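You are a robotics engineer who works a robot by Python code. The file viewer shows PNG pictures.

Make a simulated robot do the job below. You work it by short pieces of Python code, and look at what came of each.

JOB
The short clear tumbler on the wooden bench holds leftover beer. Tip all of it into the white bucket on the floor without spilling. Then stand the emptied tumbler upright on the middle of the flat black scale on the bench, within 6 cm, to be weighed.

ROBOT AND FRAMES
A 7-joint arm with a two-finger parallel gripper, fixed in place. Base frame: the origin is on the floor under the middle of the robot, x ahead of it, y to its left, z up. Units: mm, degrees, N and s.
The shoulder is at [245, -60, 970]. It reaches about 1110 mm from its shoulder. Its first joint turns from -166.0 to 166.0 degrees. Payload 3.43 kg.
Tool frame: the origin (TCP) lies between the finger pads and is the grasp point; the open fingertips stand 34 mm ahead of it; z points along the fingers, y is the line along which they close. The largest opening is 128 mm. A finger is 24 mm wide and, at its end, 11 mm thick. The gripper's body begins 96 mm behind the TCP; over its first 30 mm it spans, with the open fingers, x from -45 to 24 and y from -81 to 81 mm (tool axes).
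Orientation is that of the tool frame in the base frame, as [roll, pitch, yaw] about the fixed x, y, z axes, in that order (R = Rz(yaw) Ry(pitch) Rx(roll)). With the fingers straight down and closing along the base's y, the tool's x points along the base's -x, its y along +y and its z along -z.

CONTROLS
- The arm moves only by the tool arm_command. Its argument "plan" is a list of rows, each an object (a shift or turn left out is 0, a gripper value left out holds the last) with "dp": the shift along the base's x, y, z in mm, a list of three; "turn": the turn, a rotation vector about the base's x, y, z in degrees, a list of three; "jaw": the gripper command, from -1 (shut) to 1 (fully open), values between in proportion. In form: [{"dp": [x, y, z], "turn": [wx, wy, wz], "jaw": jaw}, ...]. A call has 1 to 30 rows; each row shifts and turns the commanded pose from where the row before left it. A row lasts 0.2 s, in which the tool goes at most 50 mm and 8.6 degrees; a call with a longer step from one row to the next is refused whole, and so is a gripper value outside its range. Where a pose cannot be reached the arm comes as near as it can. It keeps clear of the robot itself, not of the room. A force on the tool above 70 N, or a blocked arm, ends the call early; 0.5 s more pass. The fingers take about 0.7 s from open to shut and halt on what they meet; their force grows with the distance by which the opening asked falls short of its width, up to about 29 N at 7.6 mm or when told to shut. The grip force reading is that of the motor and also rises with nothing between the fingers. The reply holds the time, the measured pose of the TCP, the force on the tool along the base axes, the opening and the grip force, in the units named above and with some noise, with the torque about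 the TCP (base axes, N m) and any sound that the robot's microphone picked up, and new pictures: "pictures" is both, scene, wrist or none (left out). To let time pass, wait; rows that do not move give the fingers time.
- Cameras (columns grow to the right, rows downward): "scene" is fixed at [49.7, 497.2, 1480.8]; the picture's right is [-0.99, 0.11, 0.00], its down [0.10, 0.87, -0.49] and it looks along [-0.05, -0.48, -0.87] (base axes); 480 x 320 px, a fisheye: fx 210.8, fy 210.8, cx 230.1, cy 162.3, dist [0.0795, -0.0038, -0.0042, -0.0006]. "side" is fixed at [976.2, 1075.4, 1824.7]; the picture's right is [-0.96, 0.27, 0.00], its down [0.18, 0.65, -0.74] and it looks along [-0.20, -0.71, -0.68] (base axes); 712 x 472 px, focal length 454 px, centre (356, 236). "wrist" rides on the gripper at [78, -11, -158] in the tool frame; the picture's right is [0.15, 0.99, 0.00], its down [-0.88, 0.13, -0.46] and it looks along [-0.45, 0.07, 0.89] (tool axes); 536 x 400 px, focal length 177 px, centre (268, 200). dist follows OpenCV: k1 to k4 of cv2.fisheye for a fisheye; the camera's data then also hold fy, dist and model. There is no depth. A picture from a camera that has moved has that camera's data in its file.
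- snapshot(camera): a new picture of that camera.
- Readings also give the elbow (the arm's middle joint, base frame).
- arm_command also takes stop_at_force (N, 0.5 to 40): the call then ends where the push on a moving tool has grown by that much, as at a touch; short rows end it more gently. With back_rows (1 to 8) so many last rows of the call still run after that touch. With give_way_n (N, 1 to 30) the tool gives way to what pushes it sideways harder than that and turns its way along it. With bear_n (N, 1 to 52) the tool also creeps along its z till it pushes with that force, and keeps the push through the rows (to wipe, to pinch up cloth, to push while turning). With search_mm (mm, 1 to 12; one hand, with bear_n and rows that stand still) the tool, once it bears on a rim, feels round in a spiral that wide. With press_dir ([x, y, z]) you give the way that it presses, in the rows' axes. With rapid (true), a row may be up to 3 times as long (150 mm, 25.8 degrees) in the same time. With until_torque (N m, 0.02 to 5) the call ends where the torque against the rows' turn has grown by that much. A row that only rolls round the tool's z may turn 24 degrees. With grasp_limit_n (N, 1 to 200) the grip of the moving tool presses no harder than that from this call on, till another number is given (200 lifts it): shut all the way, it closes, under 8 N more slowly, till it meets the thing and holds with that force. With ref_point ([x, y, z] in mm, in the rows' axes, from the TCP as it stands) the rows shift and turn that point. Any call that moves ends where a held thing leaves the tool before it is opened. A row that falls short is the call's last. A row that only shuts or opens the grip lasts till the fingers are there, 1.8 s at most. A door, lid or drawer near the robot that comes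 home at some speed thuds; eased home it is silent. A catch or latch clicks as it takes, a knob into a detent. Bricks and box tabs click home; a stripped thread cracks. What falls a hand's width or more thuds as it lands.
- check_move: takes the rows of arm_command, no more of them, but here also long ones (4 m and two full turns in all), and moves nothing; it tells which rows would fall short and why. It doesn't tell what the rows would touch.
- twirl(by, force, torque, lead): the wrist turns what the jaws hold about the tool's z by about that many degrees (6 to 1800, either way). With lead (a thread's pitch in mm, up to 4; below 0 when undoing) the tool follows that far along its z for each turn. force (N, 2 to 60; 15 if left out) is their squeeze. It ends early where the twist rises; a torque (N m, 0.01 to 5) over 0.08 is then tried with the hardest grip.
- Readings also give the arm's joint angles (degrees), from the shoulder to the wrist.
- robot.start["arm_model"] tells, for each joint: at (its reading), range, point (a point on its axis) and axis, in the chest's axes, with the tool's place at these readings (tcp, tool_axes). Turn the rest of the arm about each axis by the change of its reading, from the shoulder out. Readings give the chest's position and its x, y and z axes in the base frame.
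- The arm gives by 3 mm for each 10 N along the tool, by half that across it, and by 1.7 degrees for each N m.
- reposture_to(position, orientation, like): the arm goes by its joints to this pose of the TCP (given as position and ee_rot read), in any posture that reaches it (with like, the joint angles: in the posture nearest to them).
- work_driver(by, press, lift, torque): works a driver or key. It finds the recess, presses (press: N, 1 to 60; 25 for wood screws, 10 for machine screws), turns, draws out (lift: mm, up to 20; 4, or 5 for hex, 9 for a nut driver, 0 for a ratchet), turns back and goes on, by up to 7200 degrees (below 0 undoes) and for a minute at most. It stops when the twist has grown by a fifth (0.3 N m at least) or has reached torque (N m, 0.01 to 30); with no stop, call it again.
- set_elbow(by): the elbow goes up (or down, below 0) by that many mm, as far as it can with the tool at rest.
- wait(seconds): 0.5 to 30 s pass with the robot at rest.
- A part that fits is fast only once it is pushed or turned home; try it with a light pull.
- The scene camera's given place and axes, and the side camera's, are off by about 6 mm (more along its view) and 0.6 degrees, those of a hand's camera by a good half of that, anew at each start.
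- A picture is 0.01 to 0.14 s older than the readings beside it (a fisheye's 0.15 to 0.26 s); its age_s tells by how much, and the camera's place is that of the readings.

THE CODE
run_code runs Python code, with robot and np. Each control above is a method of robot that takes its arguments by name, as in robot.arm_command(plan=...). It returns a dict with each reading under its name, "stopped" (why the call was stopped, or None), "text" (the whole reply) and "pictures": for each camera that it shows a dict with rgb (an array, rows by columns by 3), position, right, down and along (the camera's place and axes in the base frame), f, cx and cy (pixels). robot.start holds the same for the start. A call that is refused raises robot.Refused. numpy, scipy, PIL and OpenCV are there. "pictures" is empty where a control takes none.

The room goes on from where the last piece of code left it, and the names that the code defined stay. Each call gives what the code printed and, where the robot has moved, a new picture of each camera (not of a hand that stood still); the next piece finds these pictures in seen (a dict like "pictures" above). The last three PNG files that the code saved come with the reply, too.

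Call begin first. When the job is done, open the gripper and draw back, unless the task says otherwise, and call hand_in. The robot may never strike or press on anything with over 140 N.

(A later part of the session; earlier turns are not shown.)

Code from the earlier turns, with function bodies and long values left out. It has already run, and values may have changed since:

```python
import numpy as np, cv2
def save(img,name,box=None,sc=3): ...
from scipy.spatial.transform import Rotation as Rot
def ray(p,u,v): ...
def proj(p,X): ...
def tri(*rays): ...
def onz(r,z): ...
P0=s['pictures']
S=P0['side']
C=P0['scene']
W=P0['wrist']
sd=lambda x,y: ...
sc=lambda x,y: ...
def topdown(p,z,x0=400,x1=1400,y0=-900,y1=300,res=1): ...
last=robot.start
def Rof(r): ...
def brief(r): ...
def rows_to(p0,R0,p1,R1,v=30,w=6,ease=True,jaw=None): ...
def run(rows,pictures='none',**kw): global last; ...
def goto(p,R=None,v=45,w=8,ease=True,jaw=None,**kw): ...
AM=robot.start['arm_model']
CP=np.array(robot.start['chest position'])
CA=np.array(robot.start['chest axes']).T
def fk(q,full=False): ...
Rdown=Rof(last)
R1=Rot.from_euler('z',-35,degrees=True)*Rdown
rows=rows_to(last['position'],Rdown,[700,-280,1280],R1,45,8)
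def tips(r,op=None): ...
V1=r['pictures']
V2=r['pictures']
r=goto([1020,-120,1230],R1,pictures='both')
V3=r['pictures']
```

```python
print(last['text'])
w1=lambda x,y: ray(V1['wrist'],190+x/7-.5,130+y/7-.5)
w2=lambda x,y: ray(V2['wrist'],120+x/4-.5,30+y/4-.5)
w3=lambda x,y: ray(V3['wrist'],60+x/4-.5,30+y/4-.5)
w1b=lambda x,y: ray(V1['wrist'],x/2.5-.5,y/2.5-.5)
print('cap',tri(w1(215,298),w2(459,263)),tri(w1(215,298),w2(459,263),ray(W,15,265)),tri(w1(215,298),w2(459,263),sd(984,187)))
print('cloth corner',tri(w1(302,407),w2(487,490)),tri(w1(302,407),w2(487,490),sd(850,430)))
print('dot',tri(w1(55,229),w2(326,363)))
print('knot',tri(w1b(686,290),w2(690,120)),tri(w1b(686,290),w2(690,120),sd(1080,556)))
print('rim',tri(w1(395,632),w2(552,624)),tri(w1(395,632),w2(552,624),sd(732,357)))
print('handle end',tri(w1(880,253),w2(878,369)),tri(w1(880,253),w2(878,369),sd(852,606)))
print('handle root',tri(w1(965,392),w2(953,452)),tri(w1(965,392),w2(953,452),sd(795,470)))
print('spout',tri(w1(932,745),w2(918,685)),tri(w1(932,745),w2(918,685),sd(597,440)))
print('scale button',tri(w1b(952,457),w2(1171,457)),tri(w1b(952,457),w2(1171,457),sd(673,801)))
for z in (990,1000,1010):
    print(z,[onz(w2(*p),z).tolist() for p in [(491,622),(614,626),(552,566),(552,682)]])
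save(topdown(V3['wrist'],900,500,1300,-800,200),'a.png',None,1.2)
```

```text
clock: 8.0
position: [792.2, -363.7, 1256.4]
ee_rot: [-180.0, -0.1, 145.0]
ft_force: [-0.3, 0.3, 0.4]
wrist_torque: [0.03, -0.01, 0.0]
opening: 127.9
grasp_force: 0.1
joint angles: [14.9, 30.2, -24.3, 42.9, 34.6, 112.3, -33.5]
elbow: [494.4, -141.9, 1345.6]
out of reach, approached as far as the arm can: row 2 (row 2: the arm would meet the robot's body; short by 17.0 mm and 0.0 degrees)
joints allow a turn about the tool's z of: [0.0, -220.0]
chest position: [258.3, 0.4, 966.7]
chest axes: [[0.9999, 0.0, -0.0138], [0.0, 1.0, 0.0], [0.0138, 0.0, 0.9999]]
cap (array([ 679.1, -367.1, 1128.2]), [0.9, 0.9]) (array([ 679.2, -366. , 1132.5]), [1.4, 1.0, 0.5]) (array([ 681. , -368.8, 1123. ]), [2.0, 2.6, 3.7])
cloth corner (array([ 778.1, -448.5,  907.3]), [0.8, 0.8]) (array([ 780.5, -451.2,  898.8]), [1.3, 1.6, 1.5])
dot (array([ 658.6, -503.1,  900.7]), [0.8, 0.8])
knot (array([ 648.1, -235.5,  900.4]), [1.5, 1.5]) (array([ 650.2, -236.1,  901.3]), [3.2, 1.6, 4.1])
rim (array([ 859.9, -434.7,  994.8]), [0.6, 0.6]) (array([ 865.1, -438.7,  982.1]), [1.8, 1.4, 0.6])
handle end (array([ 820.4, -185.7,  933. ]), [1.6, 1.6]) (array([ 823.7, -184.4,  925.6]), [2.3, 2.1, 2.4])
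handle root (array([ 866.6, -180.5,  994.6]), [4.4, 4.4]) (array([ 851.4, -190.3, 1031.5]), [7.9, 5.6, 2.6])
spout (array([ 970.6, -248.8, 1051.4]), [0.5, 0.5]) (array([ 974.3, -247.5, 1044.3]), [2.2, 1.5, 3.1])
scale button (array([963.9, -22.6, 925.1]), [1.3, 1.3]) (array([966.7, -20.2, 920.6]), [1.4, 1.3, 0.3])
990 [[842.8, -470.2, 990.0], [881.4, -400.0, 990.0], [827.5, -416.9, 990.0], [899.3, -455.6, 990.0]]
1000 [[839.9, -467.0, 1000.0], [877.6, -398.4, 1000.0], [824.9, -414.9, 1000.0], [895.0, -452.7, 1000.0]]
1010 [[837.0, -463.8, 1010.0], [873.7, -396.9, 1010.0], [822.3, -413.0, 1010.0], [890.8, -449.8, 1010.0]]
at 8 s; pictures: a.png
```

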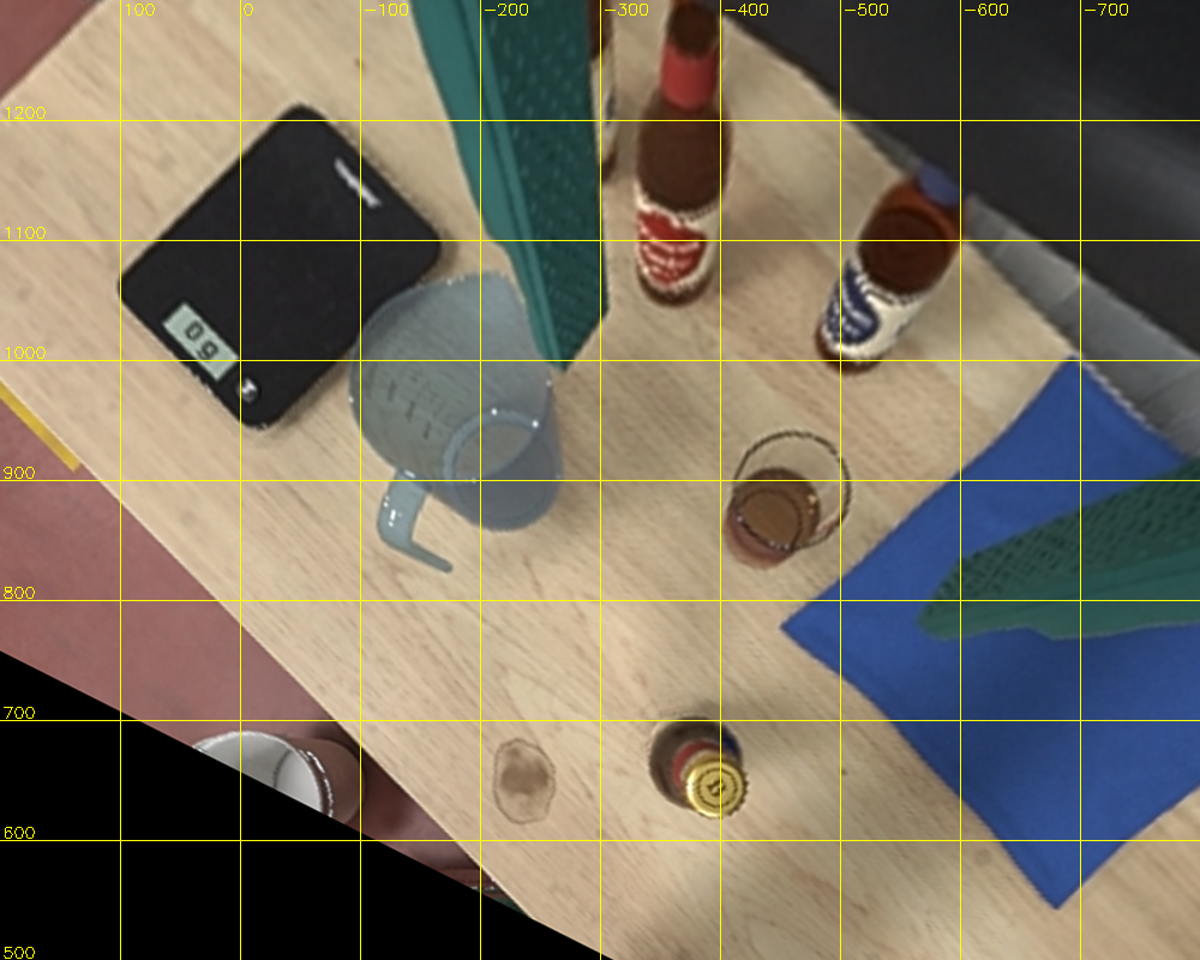

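```python
def run(rows,pictures='none',**kw):
    global last
    for i in range(0,len(rows),30):
        last=robot.arm_command(plan=rows[i:i+30],pictures=pictures if i+30>=len(rows) else 'none',**kw)
        extra=[l for l in last['text'].split('\n') if not l.startswith(('clock','position','ee_rot','ft_force','wrist_torque','opening','grasp_force','joint angles','elbow','chest'))]
        if extra: print('NOTE',extra)
        last['short']='out of reach' in last['text']
        if last['stopped'] or last['short']:
            print('STOP',last['stopped']); break
    return last
def Rt(head,pitch):
    # camera under/behind; pitch = angle of tool z below the horizontal
    return Rot.from_euler('z',head,degrees=True)*Rot.from_euler('y',pitch-90,degrees=True)*Rot.from_matrix(np.diag([-1.,1,-1]))
def chk(poses):
    p=np.array(last['position']);R=Rof(last);rows=[]
    for p1,R1_ in poses:
        rows.append(dict(dp=(np.array(p1)-p).tolist(),turn=(R1_*R.inv()).as_rotvec(degrees=True).tolist())); p=np.array(p1,float);R=R1_
    return robot.check_move(plan=rows)['text']
G=np.array([862,-437,950.]); B=np.array([512,390,0.])
def pourpose(head,gp,tilt,lip,fw=40,up=40):
    Rg=Rot.from_euler('z',head,degrees=True)*Rot.from_euler('y',tilt,degrees=True)
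    return np.array(lip)-Rg.apply([fw,0,up]),Rt(head,gp+tilt)
print('rack foot',onz(ray(W,420,222),0),onz(ray(W,430,270),0))
for gp in (30,40):
  for hb in (-30,-45,-60,-80):
    poses=[([760,-260,1250],Rt(-58,gp)),(G+[0,0,200],Rt(-58,gp)),(G,Rt(-58,gp)),(G+[0,0,250],Rt(-58,gp)),([760,-50,1200],Rt(-40,gp)),([620,330,1100],Rt(hb,gp)),([520,400,700],Rt(hb,gp))]
    poses+=[pourpose(hb,gp,t,B+[0,0,z]) for t,z in [(0,420),(40,340),(70,310),(100,310),(115,310),(130,310)]]
    print(gp,hb,chk(poses))
```

```text
rack foot [1076.8 1574.     0. ] [1643.9 2015.7    0. ]
30 -30 every row is in reach
30 -45 would fall short: row 6 (row 6: the arm would meet the robot's body; short by 45.0 mm and 1.0 degrees; another posture of the arm reaches the last pose)
30 -60 would fall short: row 8 (row 8: the arm would meet the robot's body; short by 6.0 mm and 0.0 degrees; another posture of the arm reaches the last pose)
30 -80 would fall short: row 8 (row 8: the arm would meet the robot's body; short by 32.0 mm and 0.0 degrees; another posture of the arm reaches the last pose)
40 -30 every row is in reach
40 -45 every row is in reach
40 -60 every row is in reach
40 -80 every row is in reach
at 8 s; pictures: scene, wrist, side
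```

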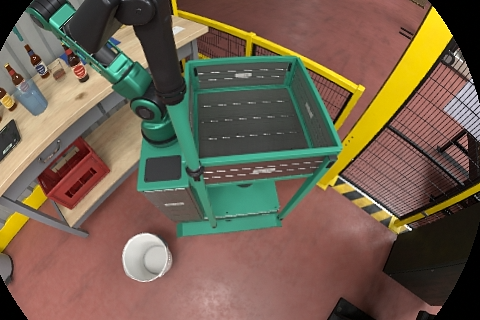

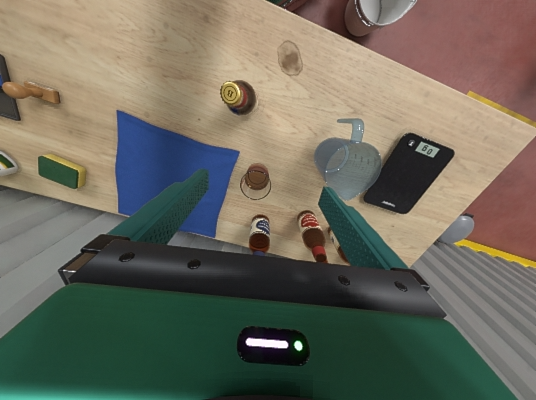

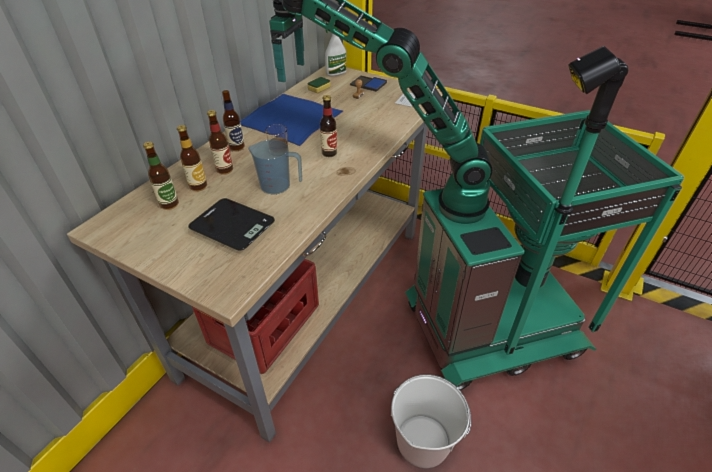

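```python
r=goto([790,-320,1250],Rt(-55,40),pictures='both'); V4=r['pictures']
r=goto([780,-50,1220],Rt(-35,40),pictures='both'); V5=r['pictures']
r=goto([660,330,1100],Rt(-25,40),pictures='both'); V6=r['pictures']
save(V4['wrist']['rgb'],'a.png',None,2)
save(V5['wrist']['rgb'],'b.png',None,2)
```

```text
NOTE ["joints allow a turn about the tool's z of: [160.0, -180.0]"]
{'stopped': None, 'clock': 10.5, 'position': [789.2, -319.7, 1250.7], 'ee_rot': [179.7, 50.3, 124.6], 'ft_force': [-0.6, 0.6, 0.1], 'wrist_torque': [0.02, 0.0, 0.02], 'opening': 127.9, 'grasp_force': 0.1, 'joint angles': [26.1, 0.0, 20.6, 97.2, 44.9, 34.5, 7.6], 'elbow': [284.1, -62.5, 1424.1]}
NOTE ["joints allow a turn about the tool's z of: [150.0, -180.0]"]
{'stopped': None, 'clock': 12.9, 'position': [781.0, -50.0, 1219.0], 'ee_rot': [-179.4, 49.9, 145.7], 'ft_force': [-0.1, 0.1, -0.8], 'wrist_torque': [0.01, -0.01, 0.0], 'opening': 127.9, 'grasp_force': 0.1, 'joint angles': [9.5, -5.8, 34.5, 107.5, 49.9, 34.8, 15.4], 'elbow': [235.4, -35.5, 1426.4]}
NOTE ["joints allow a turn about the tool's z of: [130.0, -210.0]"]
{'stopped': None, 'clock': 16.5, 'position': [657.3, 332.0, 1099.2], 'ee_rot': [-179.9, 49.8, 154.7], 'ft_force': [0.2, -1.1, 0.3], 'wrist_torque': [-0.02, 0.0, -0.02], 'opening': 127.9, 'grasp_force': 0.2, 'joint angles': [-61.5, 21.1, 17.4, 95.4, 84.2, 34.9, 33.1], 'elbow': [331.1, 121.8, 1380.5]}
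at 16 s; pictures: scene, wrist, side, a.png, b.png
```

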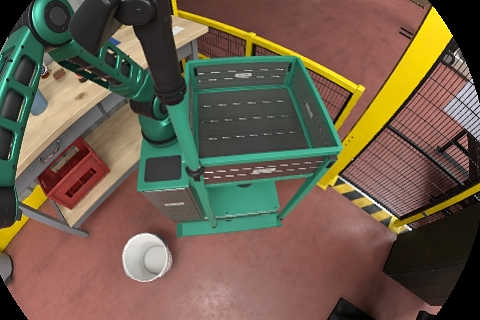

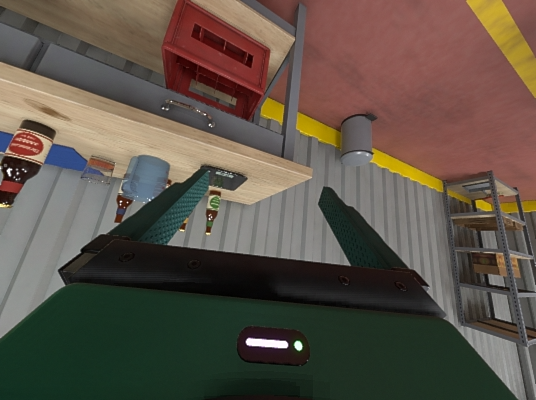

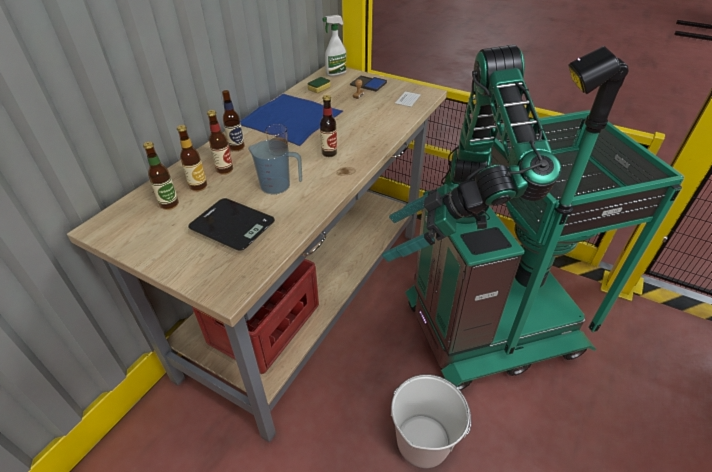

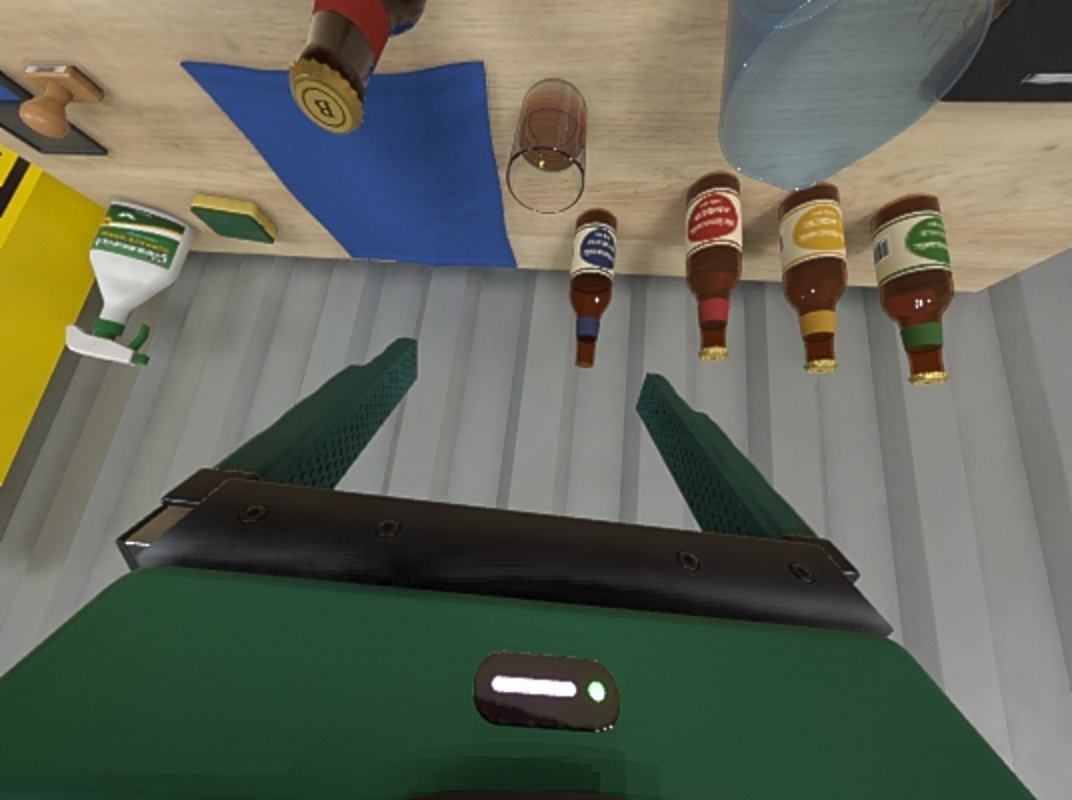

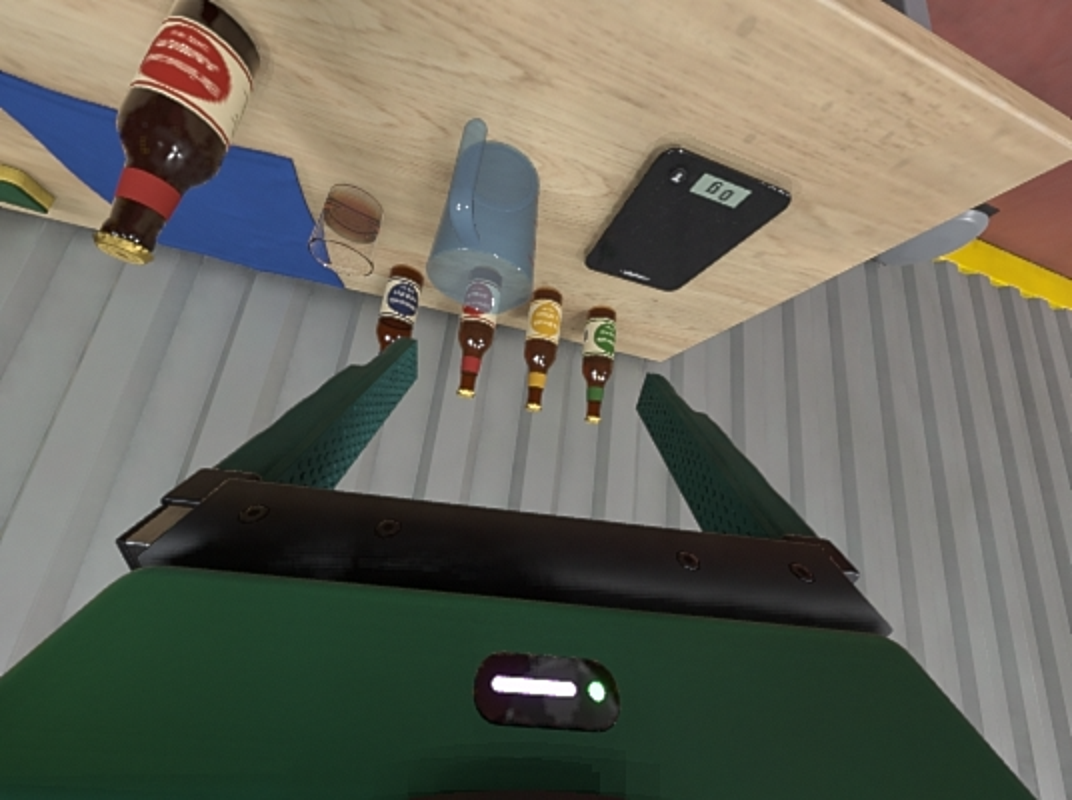

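```python
print(chk([([620,400,900],Rt(10,40)),([540,410,600],Rt(-15,40))]+[pourpose(-30,40,t,B+[0,0,z]) for t,z in [(0,480),(40,400),(70,400),(100,400),(115,400),(130,400)]]))
r=goto([620,400,900],Rt(10,40),pictures='both'); V7=r['pictures']
r=goto([540,410,600],Rt(-15,40),pictures='both'); V8=r['pictures']
r=goto(*pourpose(-30,40,50,B+[0,0,450]),pictures='both'); V9=r['pictures']
save(V9['wrist']['rgb'],'a.png',None,2)
```

```text
every row is in reach
NOTE ["joints allow a turn about the tool's z of: [120.0, -220.0]"]
{'stopped': None, 'clock': 18.5, 'position': [620.9, 398.3, 900.2], 'ee_rot': [179.1, 50.3, -170.3], 'ft_force': [0.5, 0.3, 0.8], 'wrist_torque': [-0.01, -0.03, 0.03], 'opening': 127.9, 'grasp_force': 0.1, 'joint angles': [-62.8, 24.4, 16.4, 125.1, 51.7, 1.3, 50.2], 'elbow': [338.0, 144.3, 1368.1]}
NOTE ["joints allow a turn about the tool's z of: [90.0, -270.0]"]
{'stopped': None, 'clock': 21.8, 'position': [540.5, 410.6, 600.8], 'ee_rot': [-179.8, 49.9, 165.3], 'ft_force': [-0.4, 0.2, -0.8], 'wrist_torque': [-0.03, 0.0, -0.02], 'opening': 127.9, 'grasp_force': 0.0, 'joint angles': [-75.9, 66.0, 15.5, 105.6, 65.7, 9.5, 86.2], 'elbow': [340.4, 363.2, 1118.7]}
NOTE ["joints allow a turn about the tool's z of: [100.0, -280.0]"]
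{'stopped': None, 'clock': 24.5, 'position': [462.9, 419.3, 455.4], 'ee_rot': [-179.6, 0.0, 150.0], 'ft_force': [0.7, 0.0, 0.7], 'wrist_torque': [-0.02, 0.03, 0.02], 'opening': 127.9, 'grasp_force': 0.1, 'joint angles': [-47.5, 71.9, 28.4, 105.5, 27.8, 4.3, 84.8], 'elbow': [529.3, 279.7, 1079.9]}
at 24 s; pictures: scene, wrist, side, a.png
```

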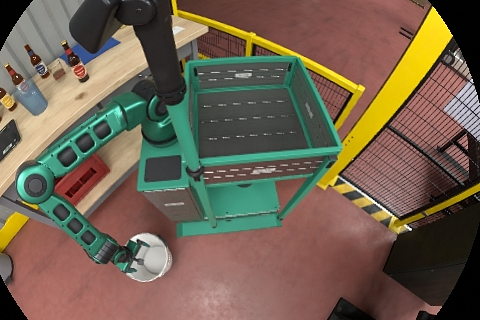

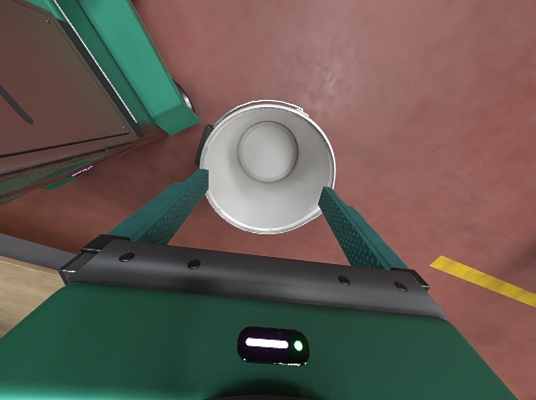

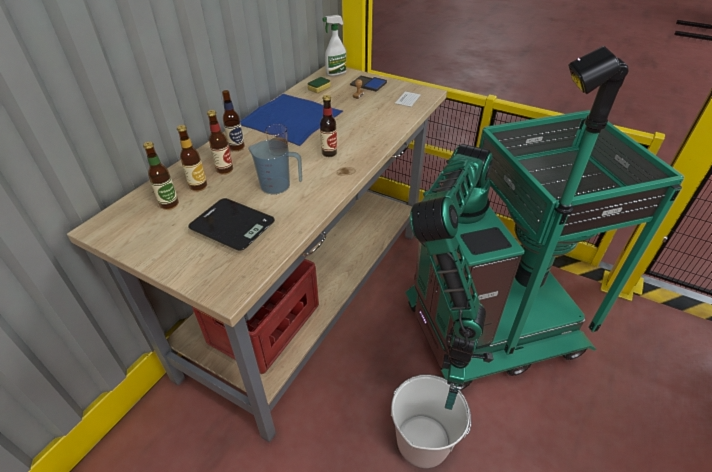

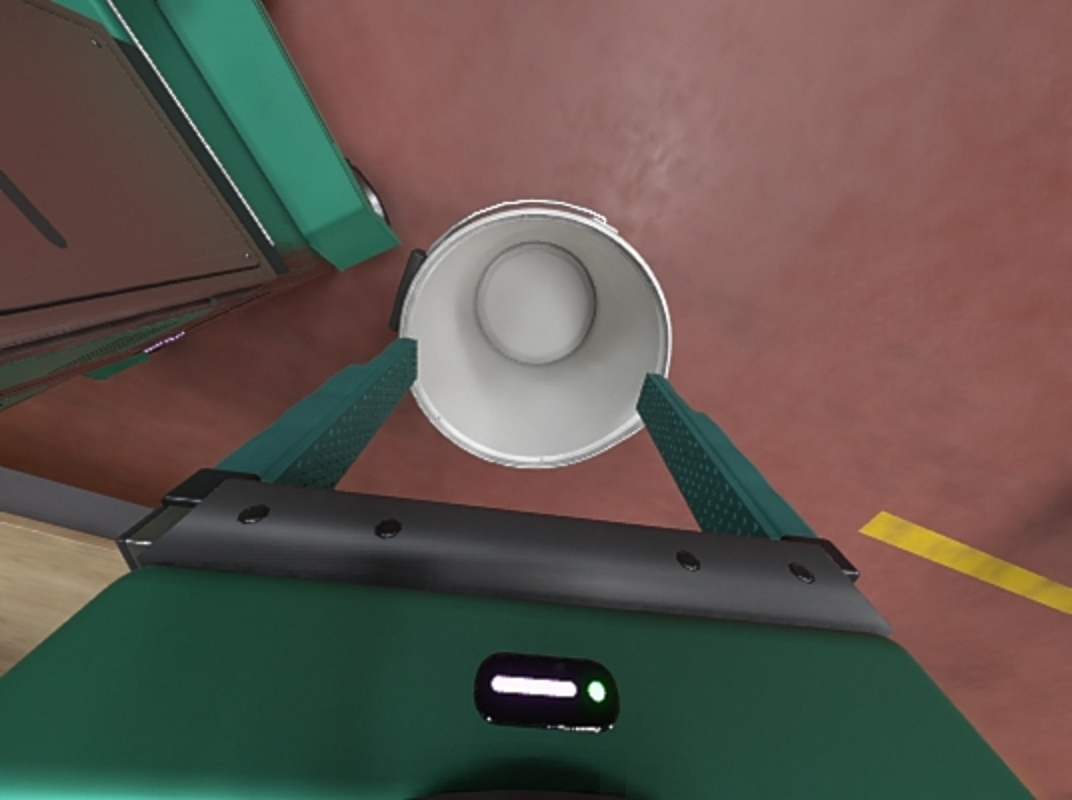

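```python
from scipy.optimize import least_squares
obs=[(V9['wrist'],[(x/2-.5,y/2-.5) for x,y in [(535,209),(460,227),(415,280),(403,325),(440,425),(490,458),(540,464),(669,340),(655,280),(610,230)]]),
     (W,[(x/2-.5,y/2-.5) for x,y in [(645,243),(688,287),(597,292),(645,337),(612,256),(675,325)]]),
     (S,[(370+x/7-.5,350+y/7-.5) for x,y in [(400,190),(160,420),(690,470),(460,693),(250,240),(600,270),(600,650)]]),
     (C,[(100+x/8-.5,210+y/8-.5) for x,y in [(360,190),(190,380),(530,380),(350,570),(240,240),(490,250)]])]
def res(v,obs):
    out=[]
    for p,pts in obs:
        for u in pts:
            o,d=ray(p,*u); X=o+d*(v[2]-o[2])/d[2]
            out.append((np.hypot(X[0]-v[0],X[1]-v[1])-v[3])*500/np.linalg.norm(X-o))
    return out
f=least_squares(res,[512,390,260,130],args=(obs,)); print(f.x,np.round(f.fun,1))
f=least_squares(res,[512,390,260,130],args=(obs[:2],)); print(f.x,np.round(f.fun,1))
for t,z in [(80,400),(105,380),(130,380)]:
    r=goto(*pourpose(-30,40,t,B+[0,0,z]),v=20,w=5,pictures='both')
```

```text
[511.2163412  395.67033345 259.47465979 140.23115477] [  0.7   4.4   1.   -0.7  -2.2   0.   -3.1  -0.5   0.2   1.5  -1.7  -3.3
   0.5   0.8   2.7   4.6  -1.8  -0.8  -2.2  -1.7  -2.   -1.7  -1.9   4.2
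   6.  -12.7  -4.    9.2  -4.7]
[511.98365407 395.20719334 253.12243168 142.48310767] [-1.   3.   0.1 -1.  -1.   1.8 -1.2 -0.4 -0.5  0.1 -2.6 -3.  -1.2  0.5
  1.2  4.9]
NOTE ["joints allow a turn about the tool's z of: [130.0, -270.0]"]
{'stopped': None, 'clock': 26.7, 'position': [474.5, 411.8, 432.6], 'ee_rot': [179.9, -30.0, 149.8], 'ft_force': [-0.8, 0.7, 0.6], 'wrist_torque': [-0.01, 0.0, -0.06], 'opening': 127.9, 'grasp_force': 0.1, 'joint angles': [-26.6, 80.3, 29.8, 101.3, 2.5, 12.6, 65.4], 'elbow': [645.0, 162.8, 1010.8]}
NOTE ["joints allow a turn about the tool's z of: [150.0, -260.0]"]
{'stopped': None, 'clock': 28.8, 'position': [488.1, 404.5, 428.4], 'ee_rot': [179.9, -55.2, 150.4], 'ft_force': [-0.3, -0.2, -0.7], 'wrist_torque': [-0.01, 0.06, 0.02], 'opening': 127.9, 'grasp_force': 0.0, 'joint angles': [-14.6, 92.4, 31.4, 88.8, -12.3, 34.7, 57.3], 'elbow': [675.9, 73.6, 914.9]}
NOTE ["joints allow a turn about the tool's z of: [150.0, -270.0]"]
{'stopped': None, 'clock': 30.7, 'position': [505.9, 391.7, 435.2], 'ee_rot': [-178.4, -79.7, 148.2], 'ft_force': [0.1, -0.3, 0.2], 'wrist_torque': [0.02, 0.02, 0.0], 'opening': 127.9, 'grasp_force': 0.1, 'joint angles': [-5.5, 108.9, 39.4, 70.9, -21.0, 62.0, 59.4], 'elbow': [663.1, 6.2, 791.9]}
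at 31 s; pictures: scene, wrist, side
```

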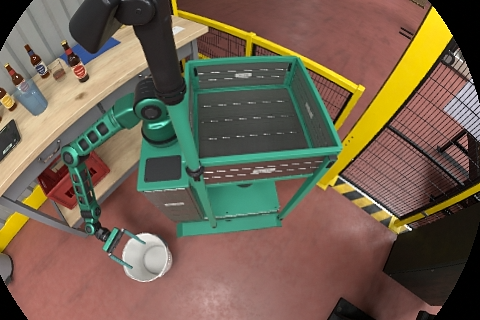

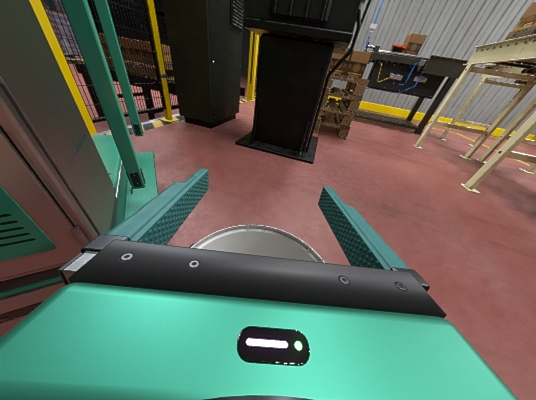

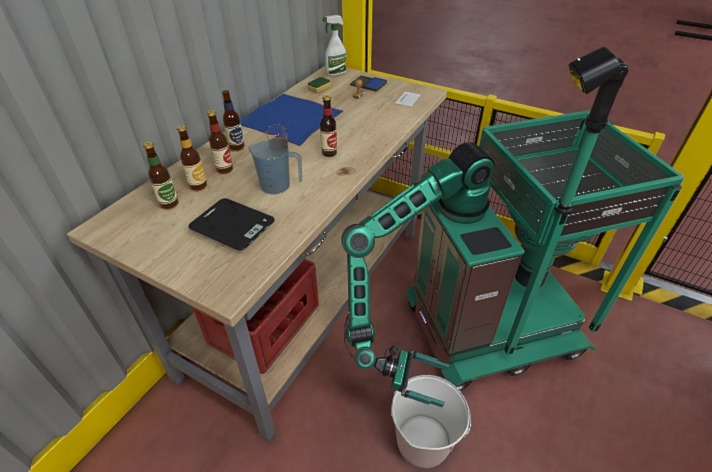

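```python
def edge(p): return round(float((p[0]-800)*-0.725+(p[1]-17)*0.689))
def st(r): print('  pos',r['position'],'q',r['joint angles'],'elbow',r['elbow'],'edge',edge(r['elbow']),'F',r['ft_force'])
import io,contextlib
def g2(*a,**k):
    b=io.StringIO()
    with contextlib.redirect_stdout(b): r=goto(*a,**k)
    if r['stopped'] or r['short']: print(b.getvalue()); raise RuntimeError('stopped')
    for l in r['text'].split('\n'):
        if not l.startswith(('clock','position','ee_rot','ft_force','wrist_torque','opening','grasp_force','joint angles','elbow','chest','joints allow')): print('  >>',l)
    st(r); return r
for t,z in [(115,380),(100,385),(80,400),(50,450)]:
    r=g2(*pourpose(-30,40,t,B+[0,0,z]),v=20,w=5)
B=np.array([512,395,0.])
for hb in (-20,-10,0,10,20):
    print(hb,chk([pourpose(hb,40,t,B+[0,0,z]) for t,z in [(50,450),(0,420),(30,340),(50,310),(70,300),(90,300),(100,300),(110,300),(120,300),(130,300)]]))
```

```text
pos [495.0, 398.8, 433.8] q [-10.3, 98.0, 33.6, 82.7, -16.6, 45.0, 57.0] elbow [681.1, 43.7, 871.0] edge 105 F [0.0, 0.2, -0.1]
  pos [482.9, 407.9, 432.1] q [-16.6, 89.2, 31.1, 92.3, -9.3, 29.6, 58.3] elbow [676.6, 92.9, 941.4] edge 142 F [-0.1, -0.2, 0.9]
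  pos [472.9, 413.8, 432.2] q [-26.4, 80.5, 30.0, 101.1, 2.5, 13.1, 65.1] elbow [643.9, 161.2, 1009.7] edge 213 F [-0.3, 1.0, 0.2]
  pos [462.1, 417.3, 455.0] q [-47.4, 71.8, 28.5, 105.9, 27.9, 4.0, 84.7] elbow [531.1, 282.0, 1076.7] edge 378 F [-0.1, -0.3, -0.2]
-20 would fall short: row 10 (row 10: joint 2 at its end (1 is at the shoulder); short by 4.0 mm and 4.0 degrees; no clear posture reaches the last pose from here; it does with the tool turned by [-2.0, -11.0, -10.0] degrees about the base axes)
-10 would fall short: row 10 (row 10: joint 2 at its end (1 is at the shoulder); short by 6.0 mm and 6.0 degrees; no clear posture reaches the last pose from here; it does with the tool turned by [0.0, -11.0, -10.0] degrees about the base axes)
0 would fall short: row 10 (row 10: joint 2 at its end (1 is at the shoulder); short by 9.0 mm and 9.0 degrees; no clear posture reaches the last pose from here; it does with the tool turned by [4.0, -21.0, -21.0] degrees about the base axes)
10 would fall short: row 10 (row 10: joint 2 at its end (1 is at the shoulder); short by 12.0 mm and 12.0 degrees; no clear posture reaches the last pose from here; it does with the tool turned by [7.0, -20.0, -21.0] degrees about the base axes)
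20 would fall short: row 9, 10 (row 9: joint 2 at its end (1 is at the shoulder); short by 5.0 mm and 5.0 degrees; no clear posture reaches the last pose from here)
at 37 s; pictures: scene, wrist, side
```

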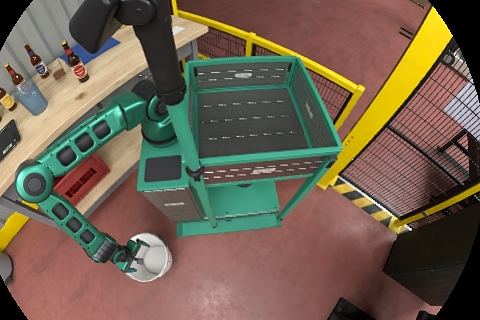

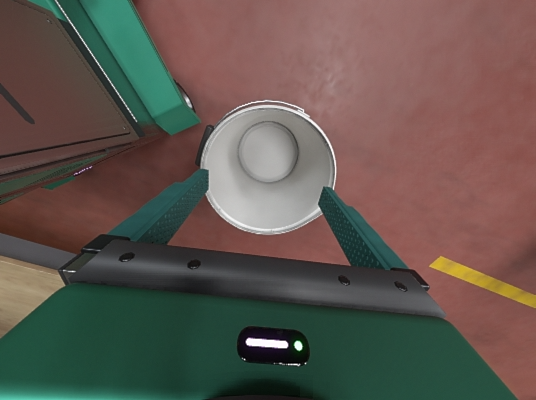

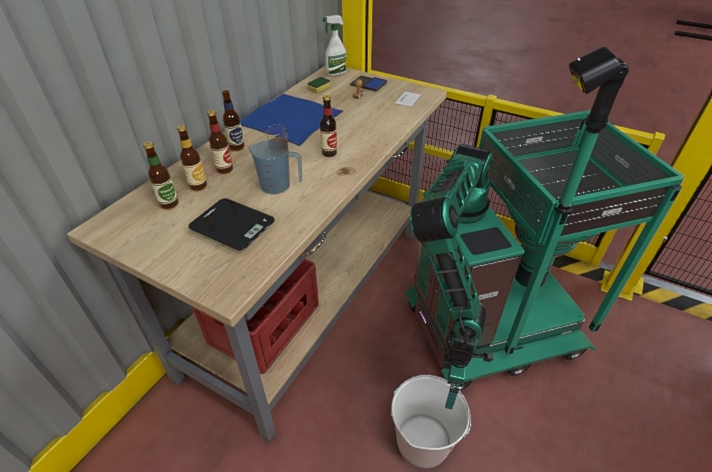

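```python
for t,z in [(50,400),(60,330),(80,315),(95,315),(105,315),(113,315),(120,315)]:
    r=g2(*pourpose(0,40,t,B+[0,0,z]),v=20,w=5)
    if edge(r['elbow'])<150: break
```

```text
pos [455.6, 393.8, 405.8] q [-50.6, 75.6, 21.9, 105.7, 21.8, -0.8, 56.1] elbow [521.1, 298.6, 1045.9] edge 396 F [0.0, 0.2, -1.0]
  pos [456.7, 396.4, 344.4] q [-46.0, 83.9, 21.0, 95.7, 14.2, 6.7, 48.4] elbow [550.2, 282.0, 979.1] edge 364 F [0.0, 0.7, 0.0]
  pos [466.1, 394.5, 347.7] q [-36.7, 88.8, 22.3, 84.5, 3.8, 29.7, 40.3] elbow [603.7, 224.6, 938.1] edge 285 F [-0.1, 0.9, 0.9]
  pos [476.0, 395.0, 358.4] q [-31.8, 94.6, 24.8, 73.1, -1.0, 49.2, 38.8] elbow [622.2, 191.7, 896.3] edge 249 F [0.2, 0.9, 0.0]
  pos [484.4, 395.3, 362.8] q [-29.4, 100.3, 27.5, 63.1, -3.5, 62.9, 38.4] elbow [624.0, 171.5, 852.2] edge 234 F [-0.4, 0.1, 0.1]
  pos [491.4, 394.2, 367.8] q [-28.2, 106.1, 31.1, 53.2, -4.1, 75.2, 39.1] elbow [613.4, 160.2, 809.0] edge 234 F [0.7, 0.0, -0.7]
  pos [497.3, 395.6, 370.5] q [-29.1, 112.2, 35.1, 41.6, -4.3, 87.0, 38.8] elbow [590.6, 158.3, 765.4] edge 249 F [-0.9, 0.4, 0.2]
at 48 s; pictures: scene, wrist, side
```

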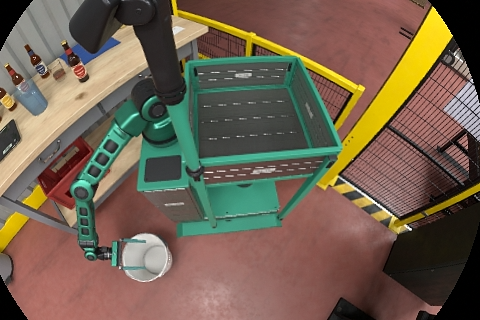

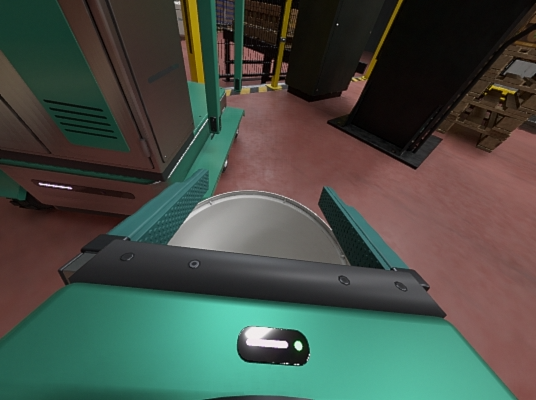

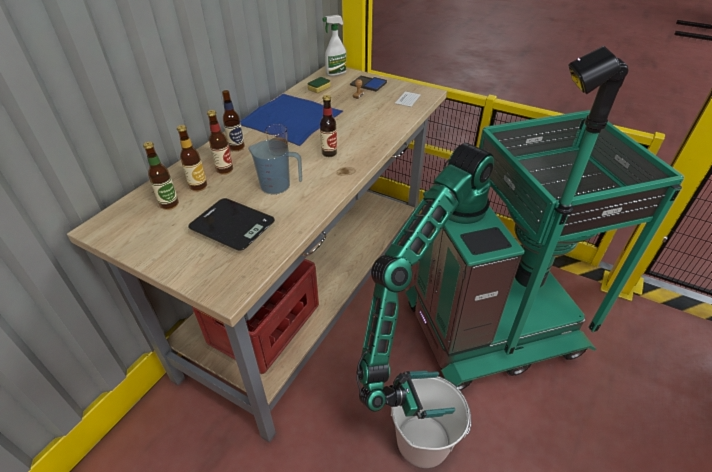

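```python
for t,z in [(95,315),(60,330),(30,380),(0,440)]:
    r=g2(*pourpose(0,40,t,B+[0,0,z]),v=25,w=7)
for p,h in [([560,400,700],5),([640,380,950],10),([720,200,1170],0),([790,-100,1230],-30),([790,-320,1220],-58)]:
    r=g2(p,Rt(h,40),pictures='both')
V10=r['pictures']
save(V10['wrist']['rgb'],'a.png',(170,0,370,150),6)
save(V4['wrist']['rgb'],'b.png',(170,0,370,150),6)
save(V5['wrist']['rgb'],'c.png',(130,40,410,180),5)
```

```text
pos [474.6, 395.4, 357.8] q [-31.7, 94.4, 24.9, 73.7, -1.0, 48.4, 38.7] elbow [621.5, 192.6, 898.6] edge 250 F [0.1, -0.8, 0.3]
  pos [458.1, 395.7, 346.1] q [-46.3, 83.5, 20.2, 95.9, 13.2, 7.3, 48.9] elbow [551.7, 279.9, 983.1] edge 361 F [0.4, 0.0, -0.7]
  pos [457.1, 395.3, 365.0] q [-65.0, 82.6, 18.8, 102.8, 38.7, -11.6, 72.2] elbow [428.0, 360.5, 988.6] edge 506 F [0.3, -0.4, -0.4]
  pos [471.9, 393.5, 398.9] q [-83.4, 90.1, 14.9, 97.1, 66.1, -8.3, 92.2] elbow [290.7, 392.8, 929.5] edge 628 F [-0.2, -0.1, 0.0]
  pos [559.8, 401.0, 700.2] q [-72.6, 50.8, 15.9, 124.1, 61.7, -6.4, 76.5] elbow [346.7, 304.0, 1226.7] edge 526 F [0.5, 0.3, -0.4]
  pos [639.8, 380.0, 950.5] q [-59.8, 18.4, 16.1, 124.0, 49.8, 5.7, 43.8] elbow [326.3, 103.0, 1391.0] edge 403 F [0.2, 0.0, 0.1]
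  pos [720.5, 198.3, 1169.0] q [-44.9, -6.2, 7.5, 115.9, 42.1, 26.4, 18.2] elbow [234.2, -60.6, 1426.7] edge 357 F [-0.7, -0.5, 0.4]
  pos [789.0, -99.1, 1229.7] q [-27.0, -8.2, -7.3, 108.3, 44.7, 31.6, 8.8] elbow [224.8, -74.3, 1424.1] edge 354 F [0.5, -0.1, -0.2]
  pos [790.9, -320.6, 1219.0] q [-13.8, 1.5, -19.0, 100.1, 45.6, 32.3, 12.0] elbow [298.9, -59.5, 1424.7] edge 311 F [-0.7, 0.3, -0.8]
at 68 s; pictures: scene, wrist, side, a.png, b.png, c.png
```

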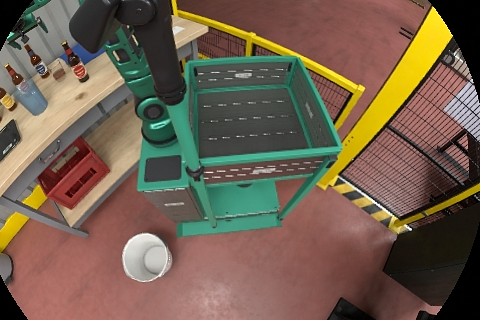

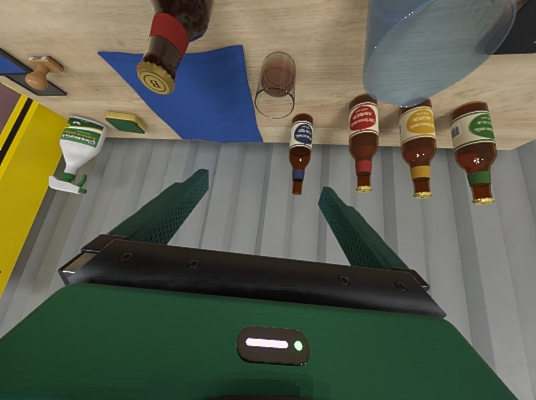

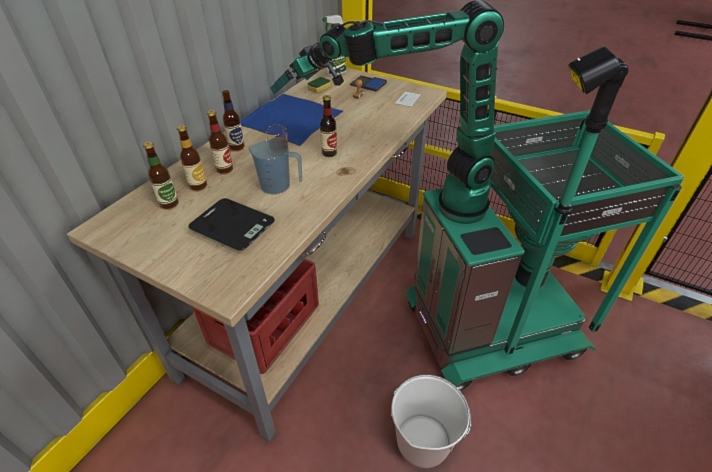

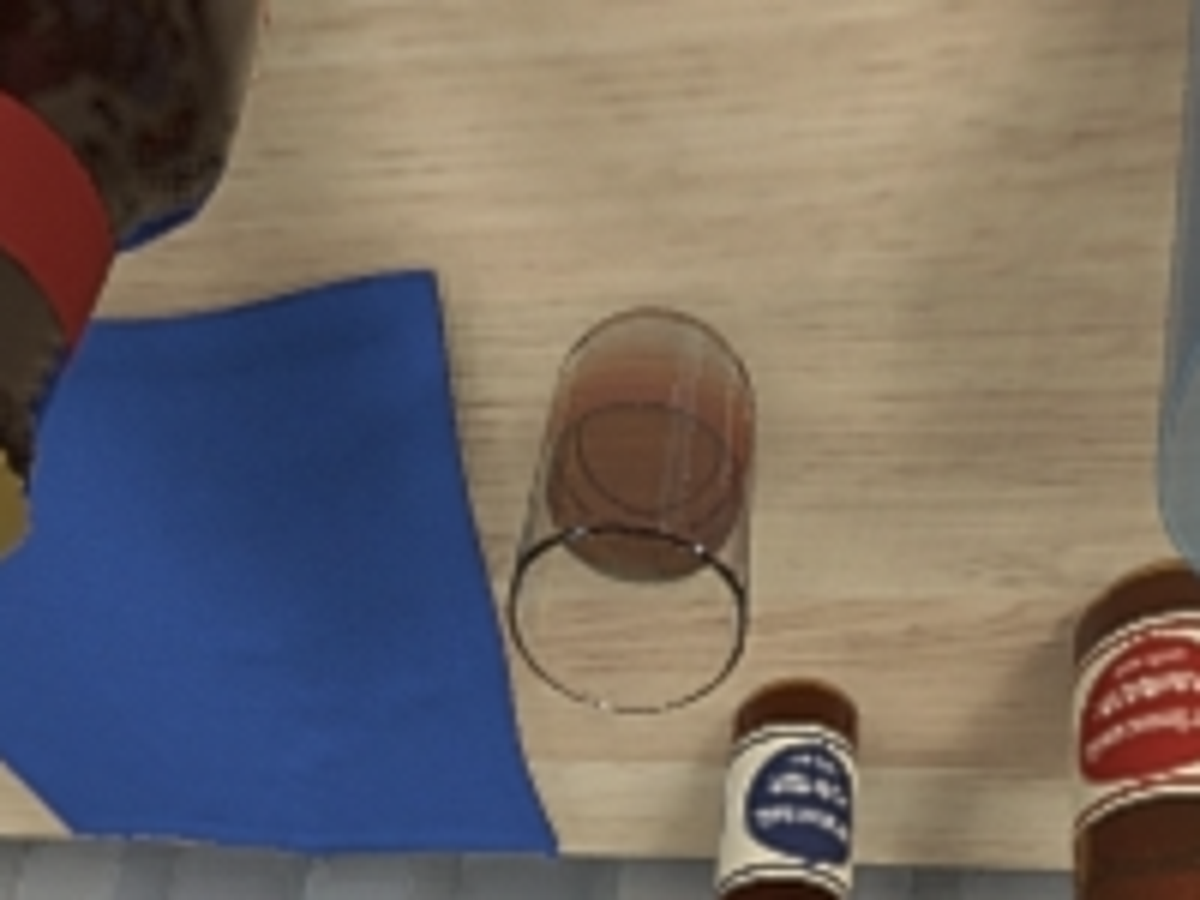

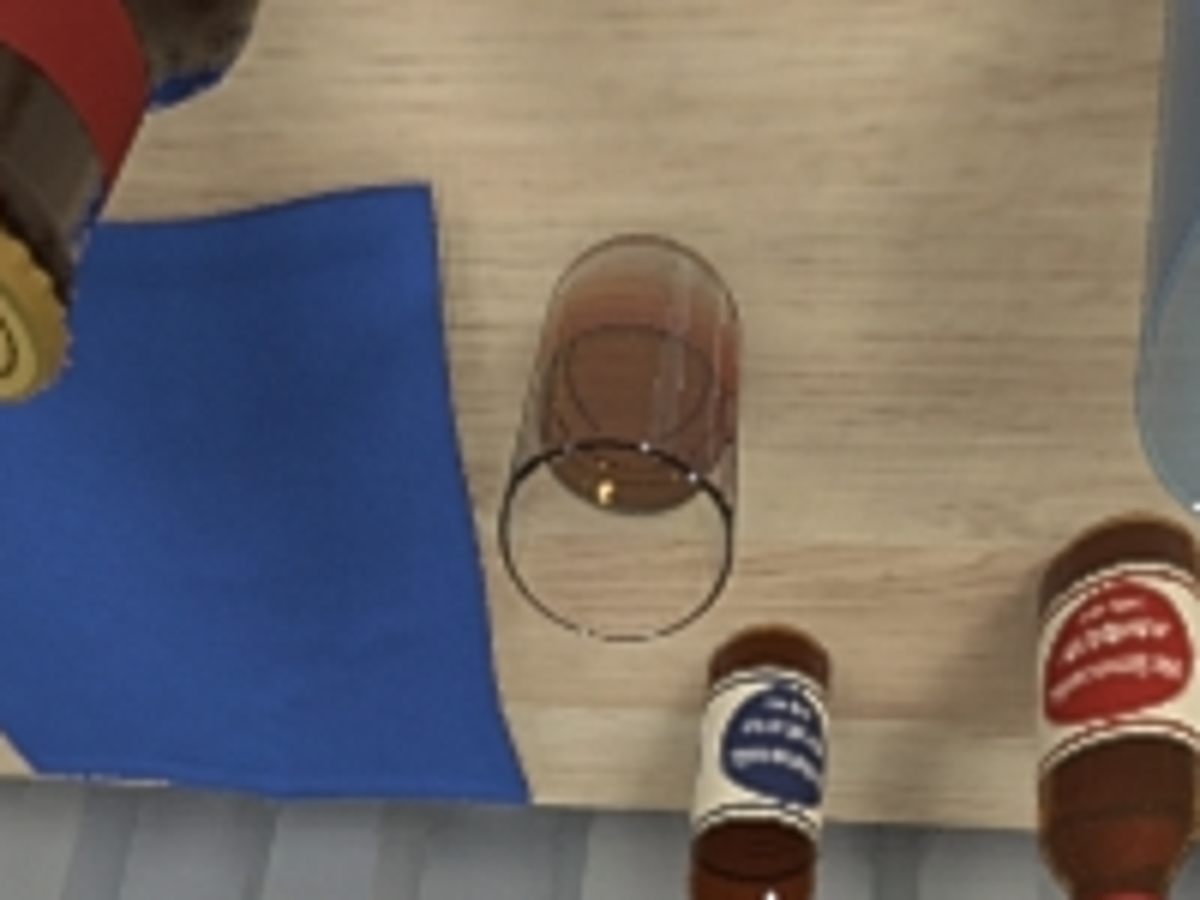

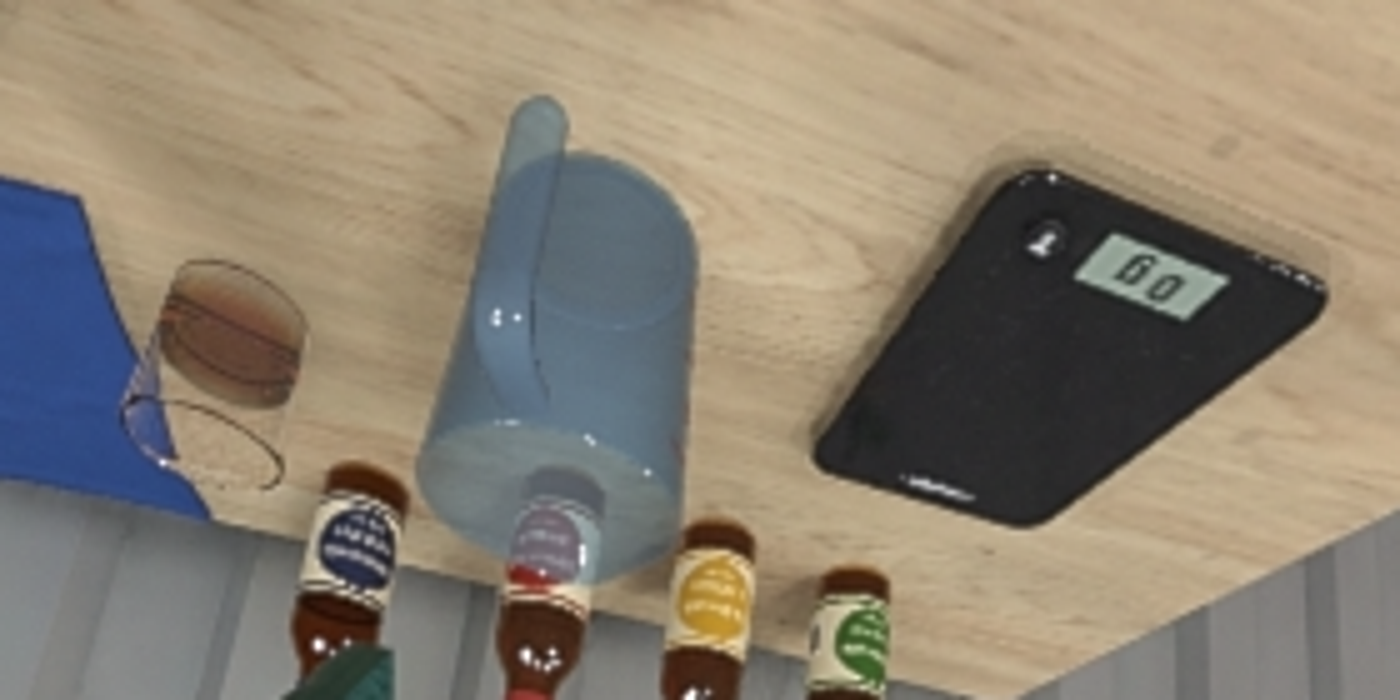

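```python
cv=lambda pts,x0,y0,k:[(x0+x/k-.5,y0+y/k-.5) for x,y in pts]
rim=[(V10['wrist'],cv([(512,608),(625,526),(745,615),(635,712),(545,545),(715,560),(550,680),(715,680)],170,0,6)),
     (V4['wrist'],cv([(502,535),(612,441),(732,535),(625,639),(540,463),(700,480),(545,610),(700,610)],170,0,6)),
     (V5['wrist'],cv([(122,410),(160,398),(283,468),(255,488),(165,463),(230,420)],130,40,5)),
     (V1['wrist'],cv([(303,625),(390,553),(488,630),(395,712)],190,130,7)),
     (V2['wrist'],cv([(491,622),(614,626),(552,566),(552,682)],120,30,4))]
f=least_squares(res,[862,-437,990,40],args=(rim,)); print('rim',f.x,np.round(f.fun,1)); RIM=f.x
base=[(V10['wrist'],cv([(655,309),(570,355),(740,370),(610,320),(705,325)],170,0,6)),
      (V4['wrist'],cv([(642,235),(560,277),(725,295),(600,243),(690,250)],170,0,6)),
      (V5['wrist'],cv([(180,267),(215,262),(270,285),(305,325)],130,40,5)),
      (V1['wrist'],cv([(415,468),(370,487),(465,490)],190,130,7))]
f=least_squares(lambda v:res([RIM[0],RIM[1],v[0],v[1]],base),[900,35]); print('base',f.x,np.round(f.fun,1))
w5=lambda x,y: ray(V5['wrist'],130+x/5-.5,40+y/5-.5)
print('button',tri(w1b(952,457),w2(1171,457),w5(1045,240)))
print('logo',tri(w2(1081,697),w5(938,488)))
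print('cloth',tri(w1(302,407),w2(487,490),w5(80,197),ray(V10['wrist'],170+436/6-.5,270/6-.5)))
print('handle end',tri(w1(880,253),w2(878,369),w5(543,97)))
cs=[onz(w5(*p),920) for p in [(1030,165),(1338,290),(1030,535),(803,465)]]; print(cs,np.mean(cs,0))
print('cap',tri(w1(215,298),w2(459,263),ray(V4['wrist'],324/2-.5,108/2-.5),ray(V10['wrist'],154,80)))
def handpts():
    P=[]
    def box(x0,x1,y0,y1,z0,z1):
        g=np.meshgrid(np.linspace(x0,x1,8),np.linspace(y0,y1,14),np.linspace(z0,z1,10)); P.append(np.stack([a.ravel() for a in g],1))
    box(-12,12,64,84,-96,34);box(-12,12,-84,-64,-96,34);box(-45,30,-85,85,-165,-96);box(-45,45,-45,45,-300,-165);box(40,105,-40,20,-195,-140)
    return np.vstack(P)
HP=handpts()
def clear(p,R):
    X=R.apply(HP)+p; out={}
    for n,(cx,cy,prof) in dict(lone=(680,-368,[(900,31),(1040,31),(1075,17),(1130,15)]),jug=(910,-215,[(900,52),(1048,64)]),handle=(825,-187,[(925,14),(1045,25)]),blue=(1017,-515,[(900,31),(1040,31),(1075,17),(1130,15)]),red=(1073,-362,[(900,31),(1040,31),(1075,17),(1130,15)])).items():
        zs,rs=zip(*prof); d=np.hypot(X[:,0]-cx,X[:,1]-cy)-np.interp(X[:,2],zs,rs); dz=np.maximum(X[:,2]-zs[-1],0)
        out[n]=round(float(np.min(np.where(d>0,np.hypot(d,dz),np.where(dz>0,dz,d)))))
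    out['bench']=round(X[:,2].min()-900)
    return out
for h in (-52,-58,-64,-70,-76):
    print(h,[clear(np.array([RIM[0],RIM[1],z]),Rt(h,40)) for z in (945,)])
```

```text
rim [ 860.61659788 -436.15528343  990.81964357   40.11336746] [-1.6  1.9  1.   0.7  1.4  2.5 -1.8 -2.1  0.6  0.7 -1.2  0.7  0.3 -1.4
  0.2 -2.4  1.6  0.2 -1.8 -1.7  2.1 -1.9 -0.4 -1.9 -0.2  3.2 -2.   1.7
 -1.7  2.8]
base [900.61101928  35.17267714] [ 2.5  0.2  0.3  1.2  2.4  0.6  1.7 -2.2  1.2 -0.1  1.4 -0.6 -2.4 -2.7
 -1.2 -3.  -1.6]
button (array([968.1, -18.5, 917.1]), [1.4, 1.8, 0.9])
logo (array([1130.2, -105.5,  919.6]), [1.5, 1.5])
cloth (array([ 778.6, -450.8,  897.6]), [2.4, 1.4, 2.3, 2.6])
handle end (array([ 823.5, -183.2,  921.1]), [2.2, 2.2, 0.9])
[array([926.1, -18. , 920. ]), array([1038.3,   92.6,  920. ]), array([1200.1,  -61.6,  920. ]), array([1076.6, -177.3,  920. ])] [1060.275  -41.075  920.   ]
cap (array([ 676.7, -367.1, 1127.5]), [2.0, 2.9, 2.2, 3.4])
-52 [{'lone': -6, 'jug': 27, 'handle': 58, 'blue': 94, 'red': 104, 'bench': 14}]
-58 [{'lone': 2, 'jug': 13, 'handle': 40, 'blue': 85, 'red': 105, 'bench': 14}]
-64 [{'lone': 16, 'jug': 2, 'handle': 26, 'blue': 77, 'red': 108, 'bench': 14}]
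-70 [{'lone': 30, 'jug': -4, 'handle': 22, 'blue': 69, 'red': 110, 'bench': 14}]
-76 [{'lone': 43, 'jug': -6, 'handle': 14, 'blue': 63, 'red': 109, 'bench': 14}]
at 68 s; pictures: none, as the robot has not moved
```

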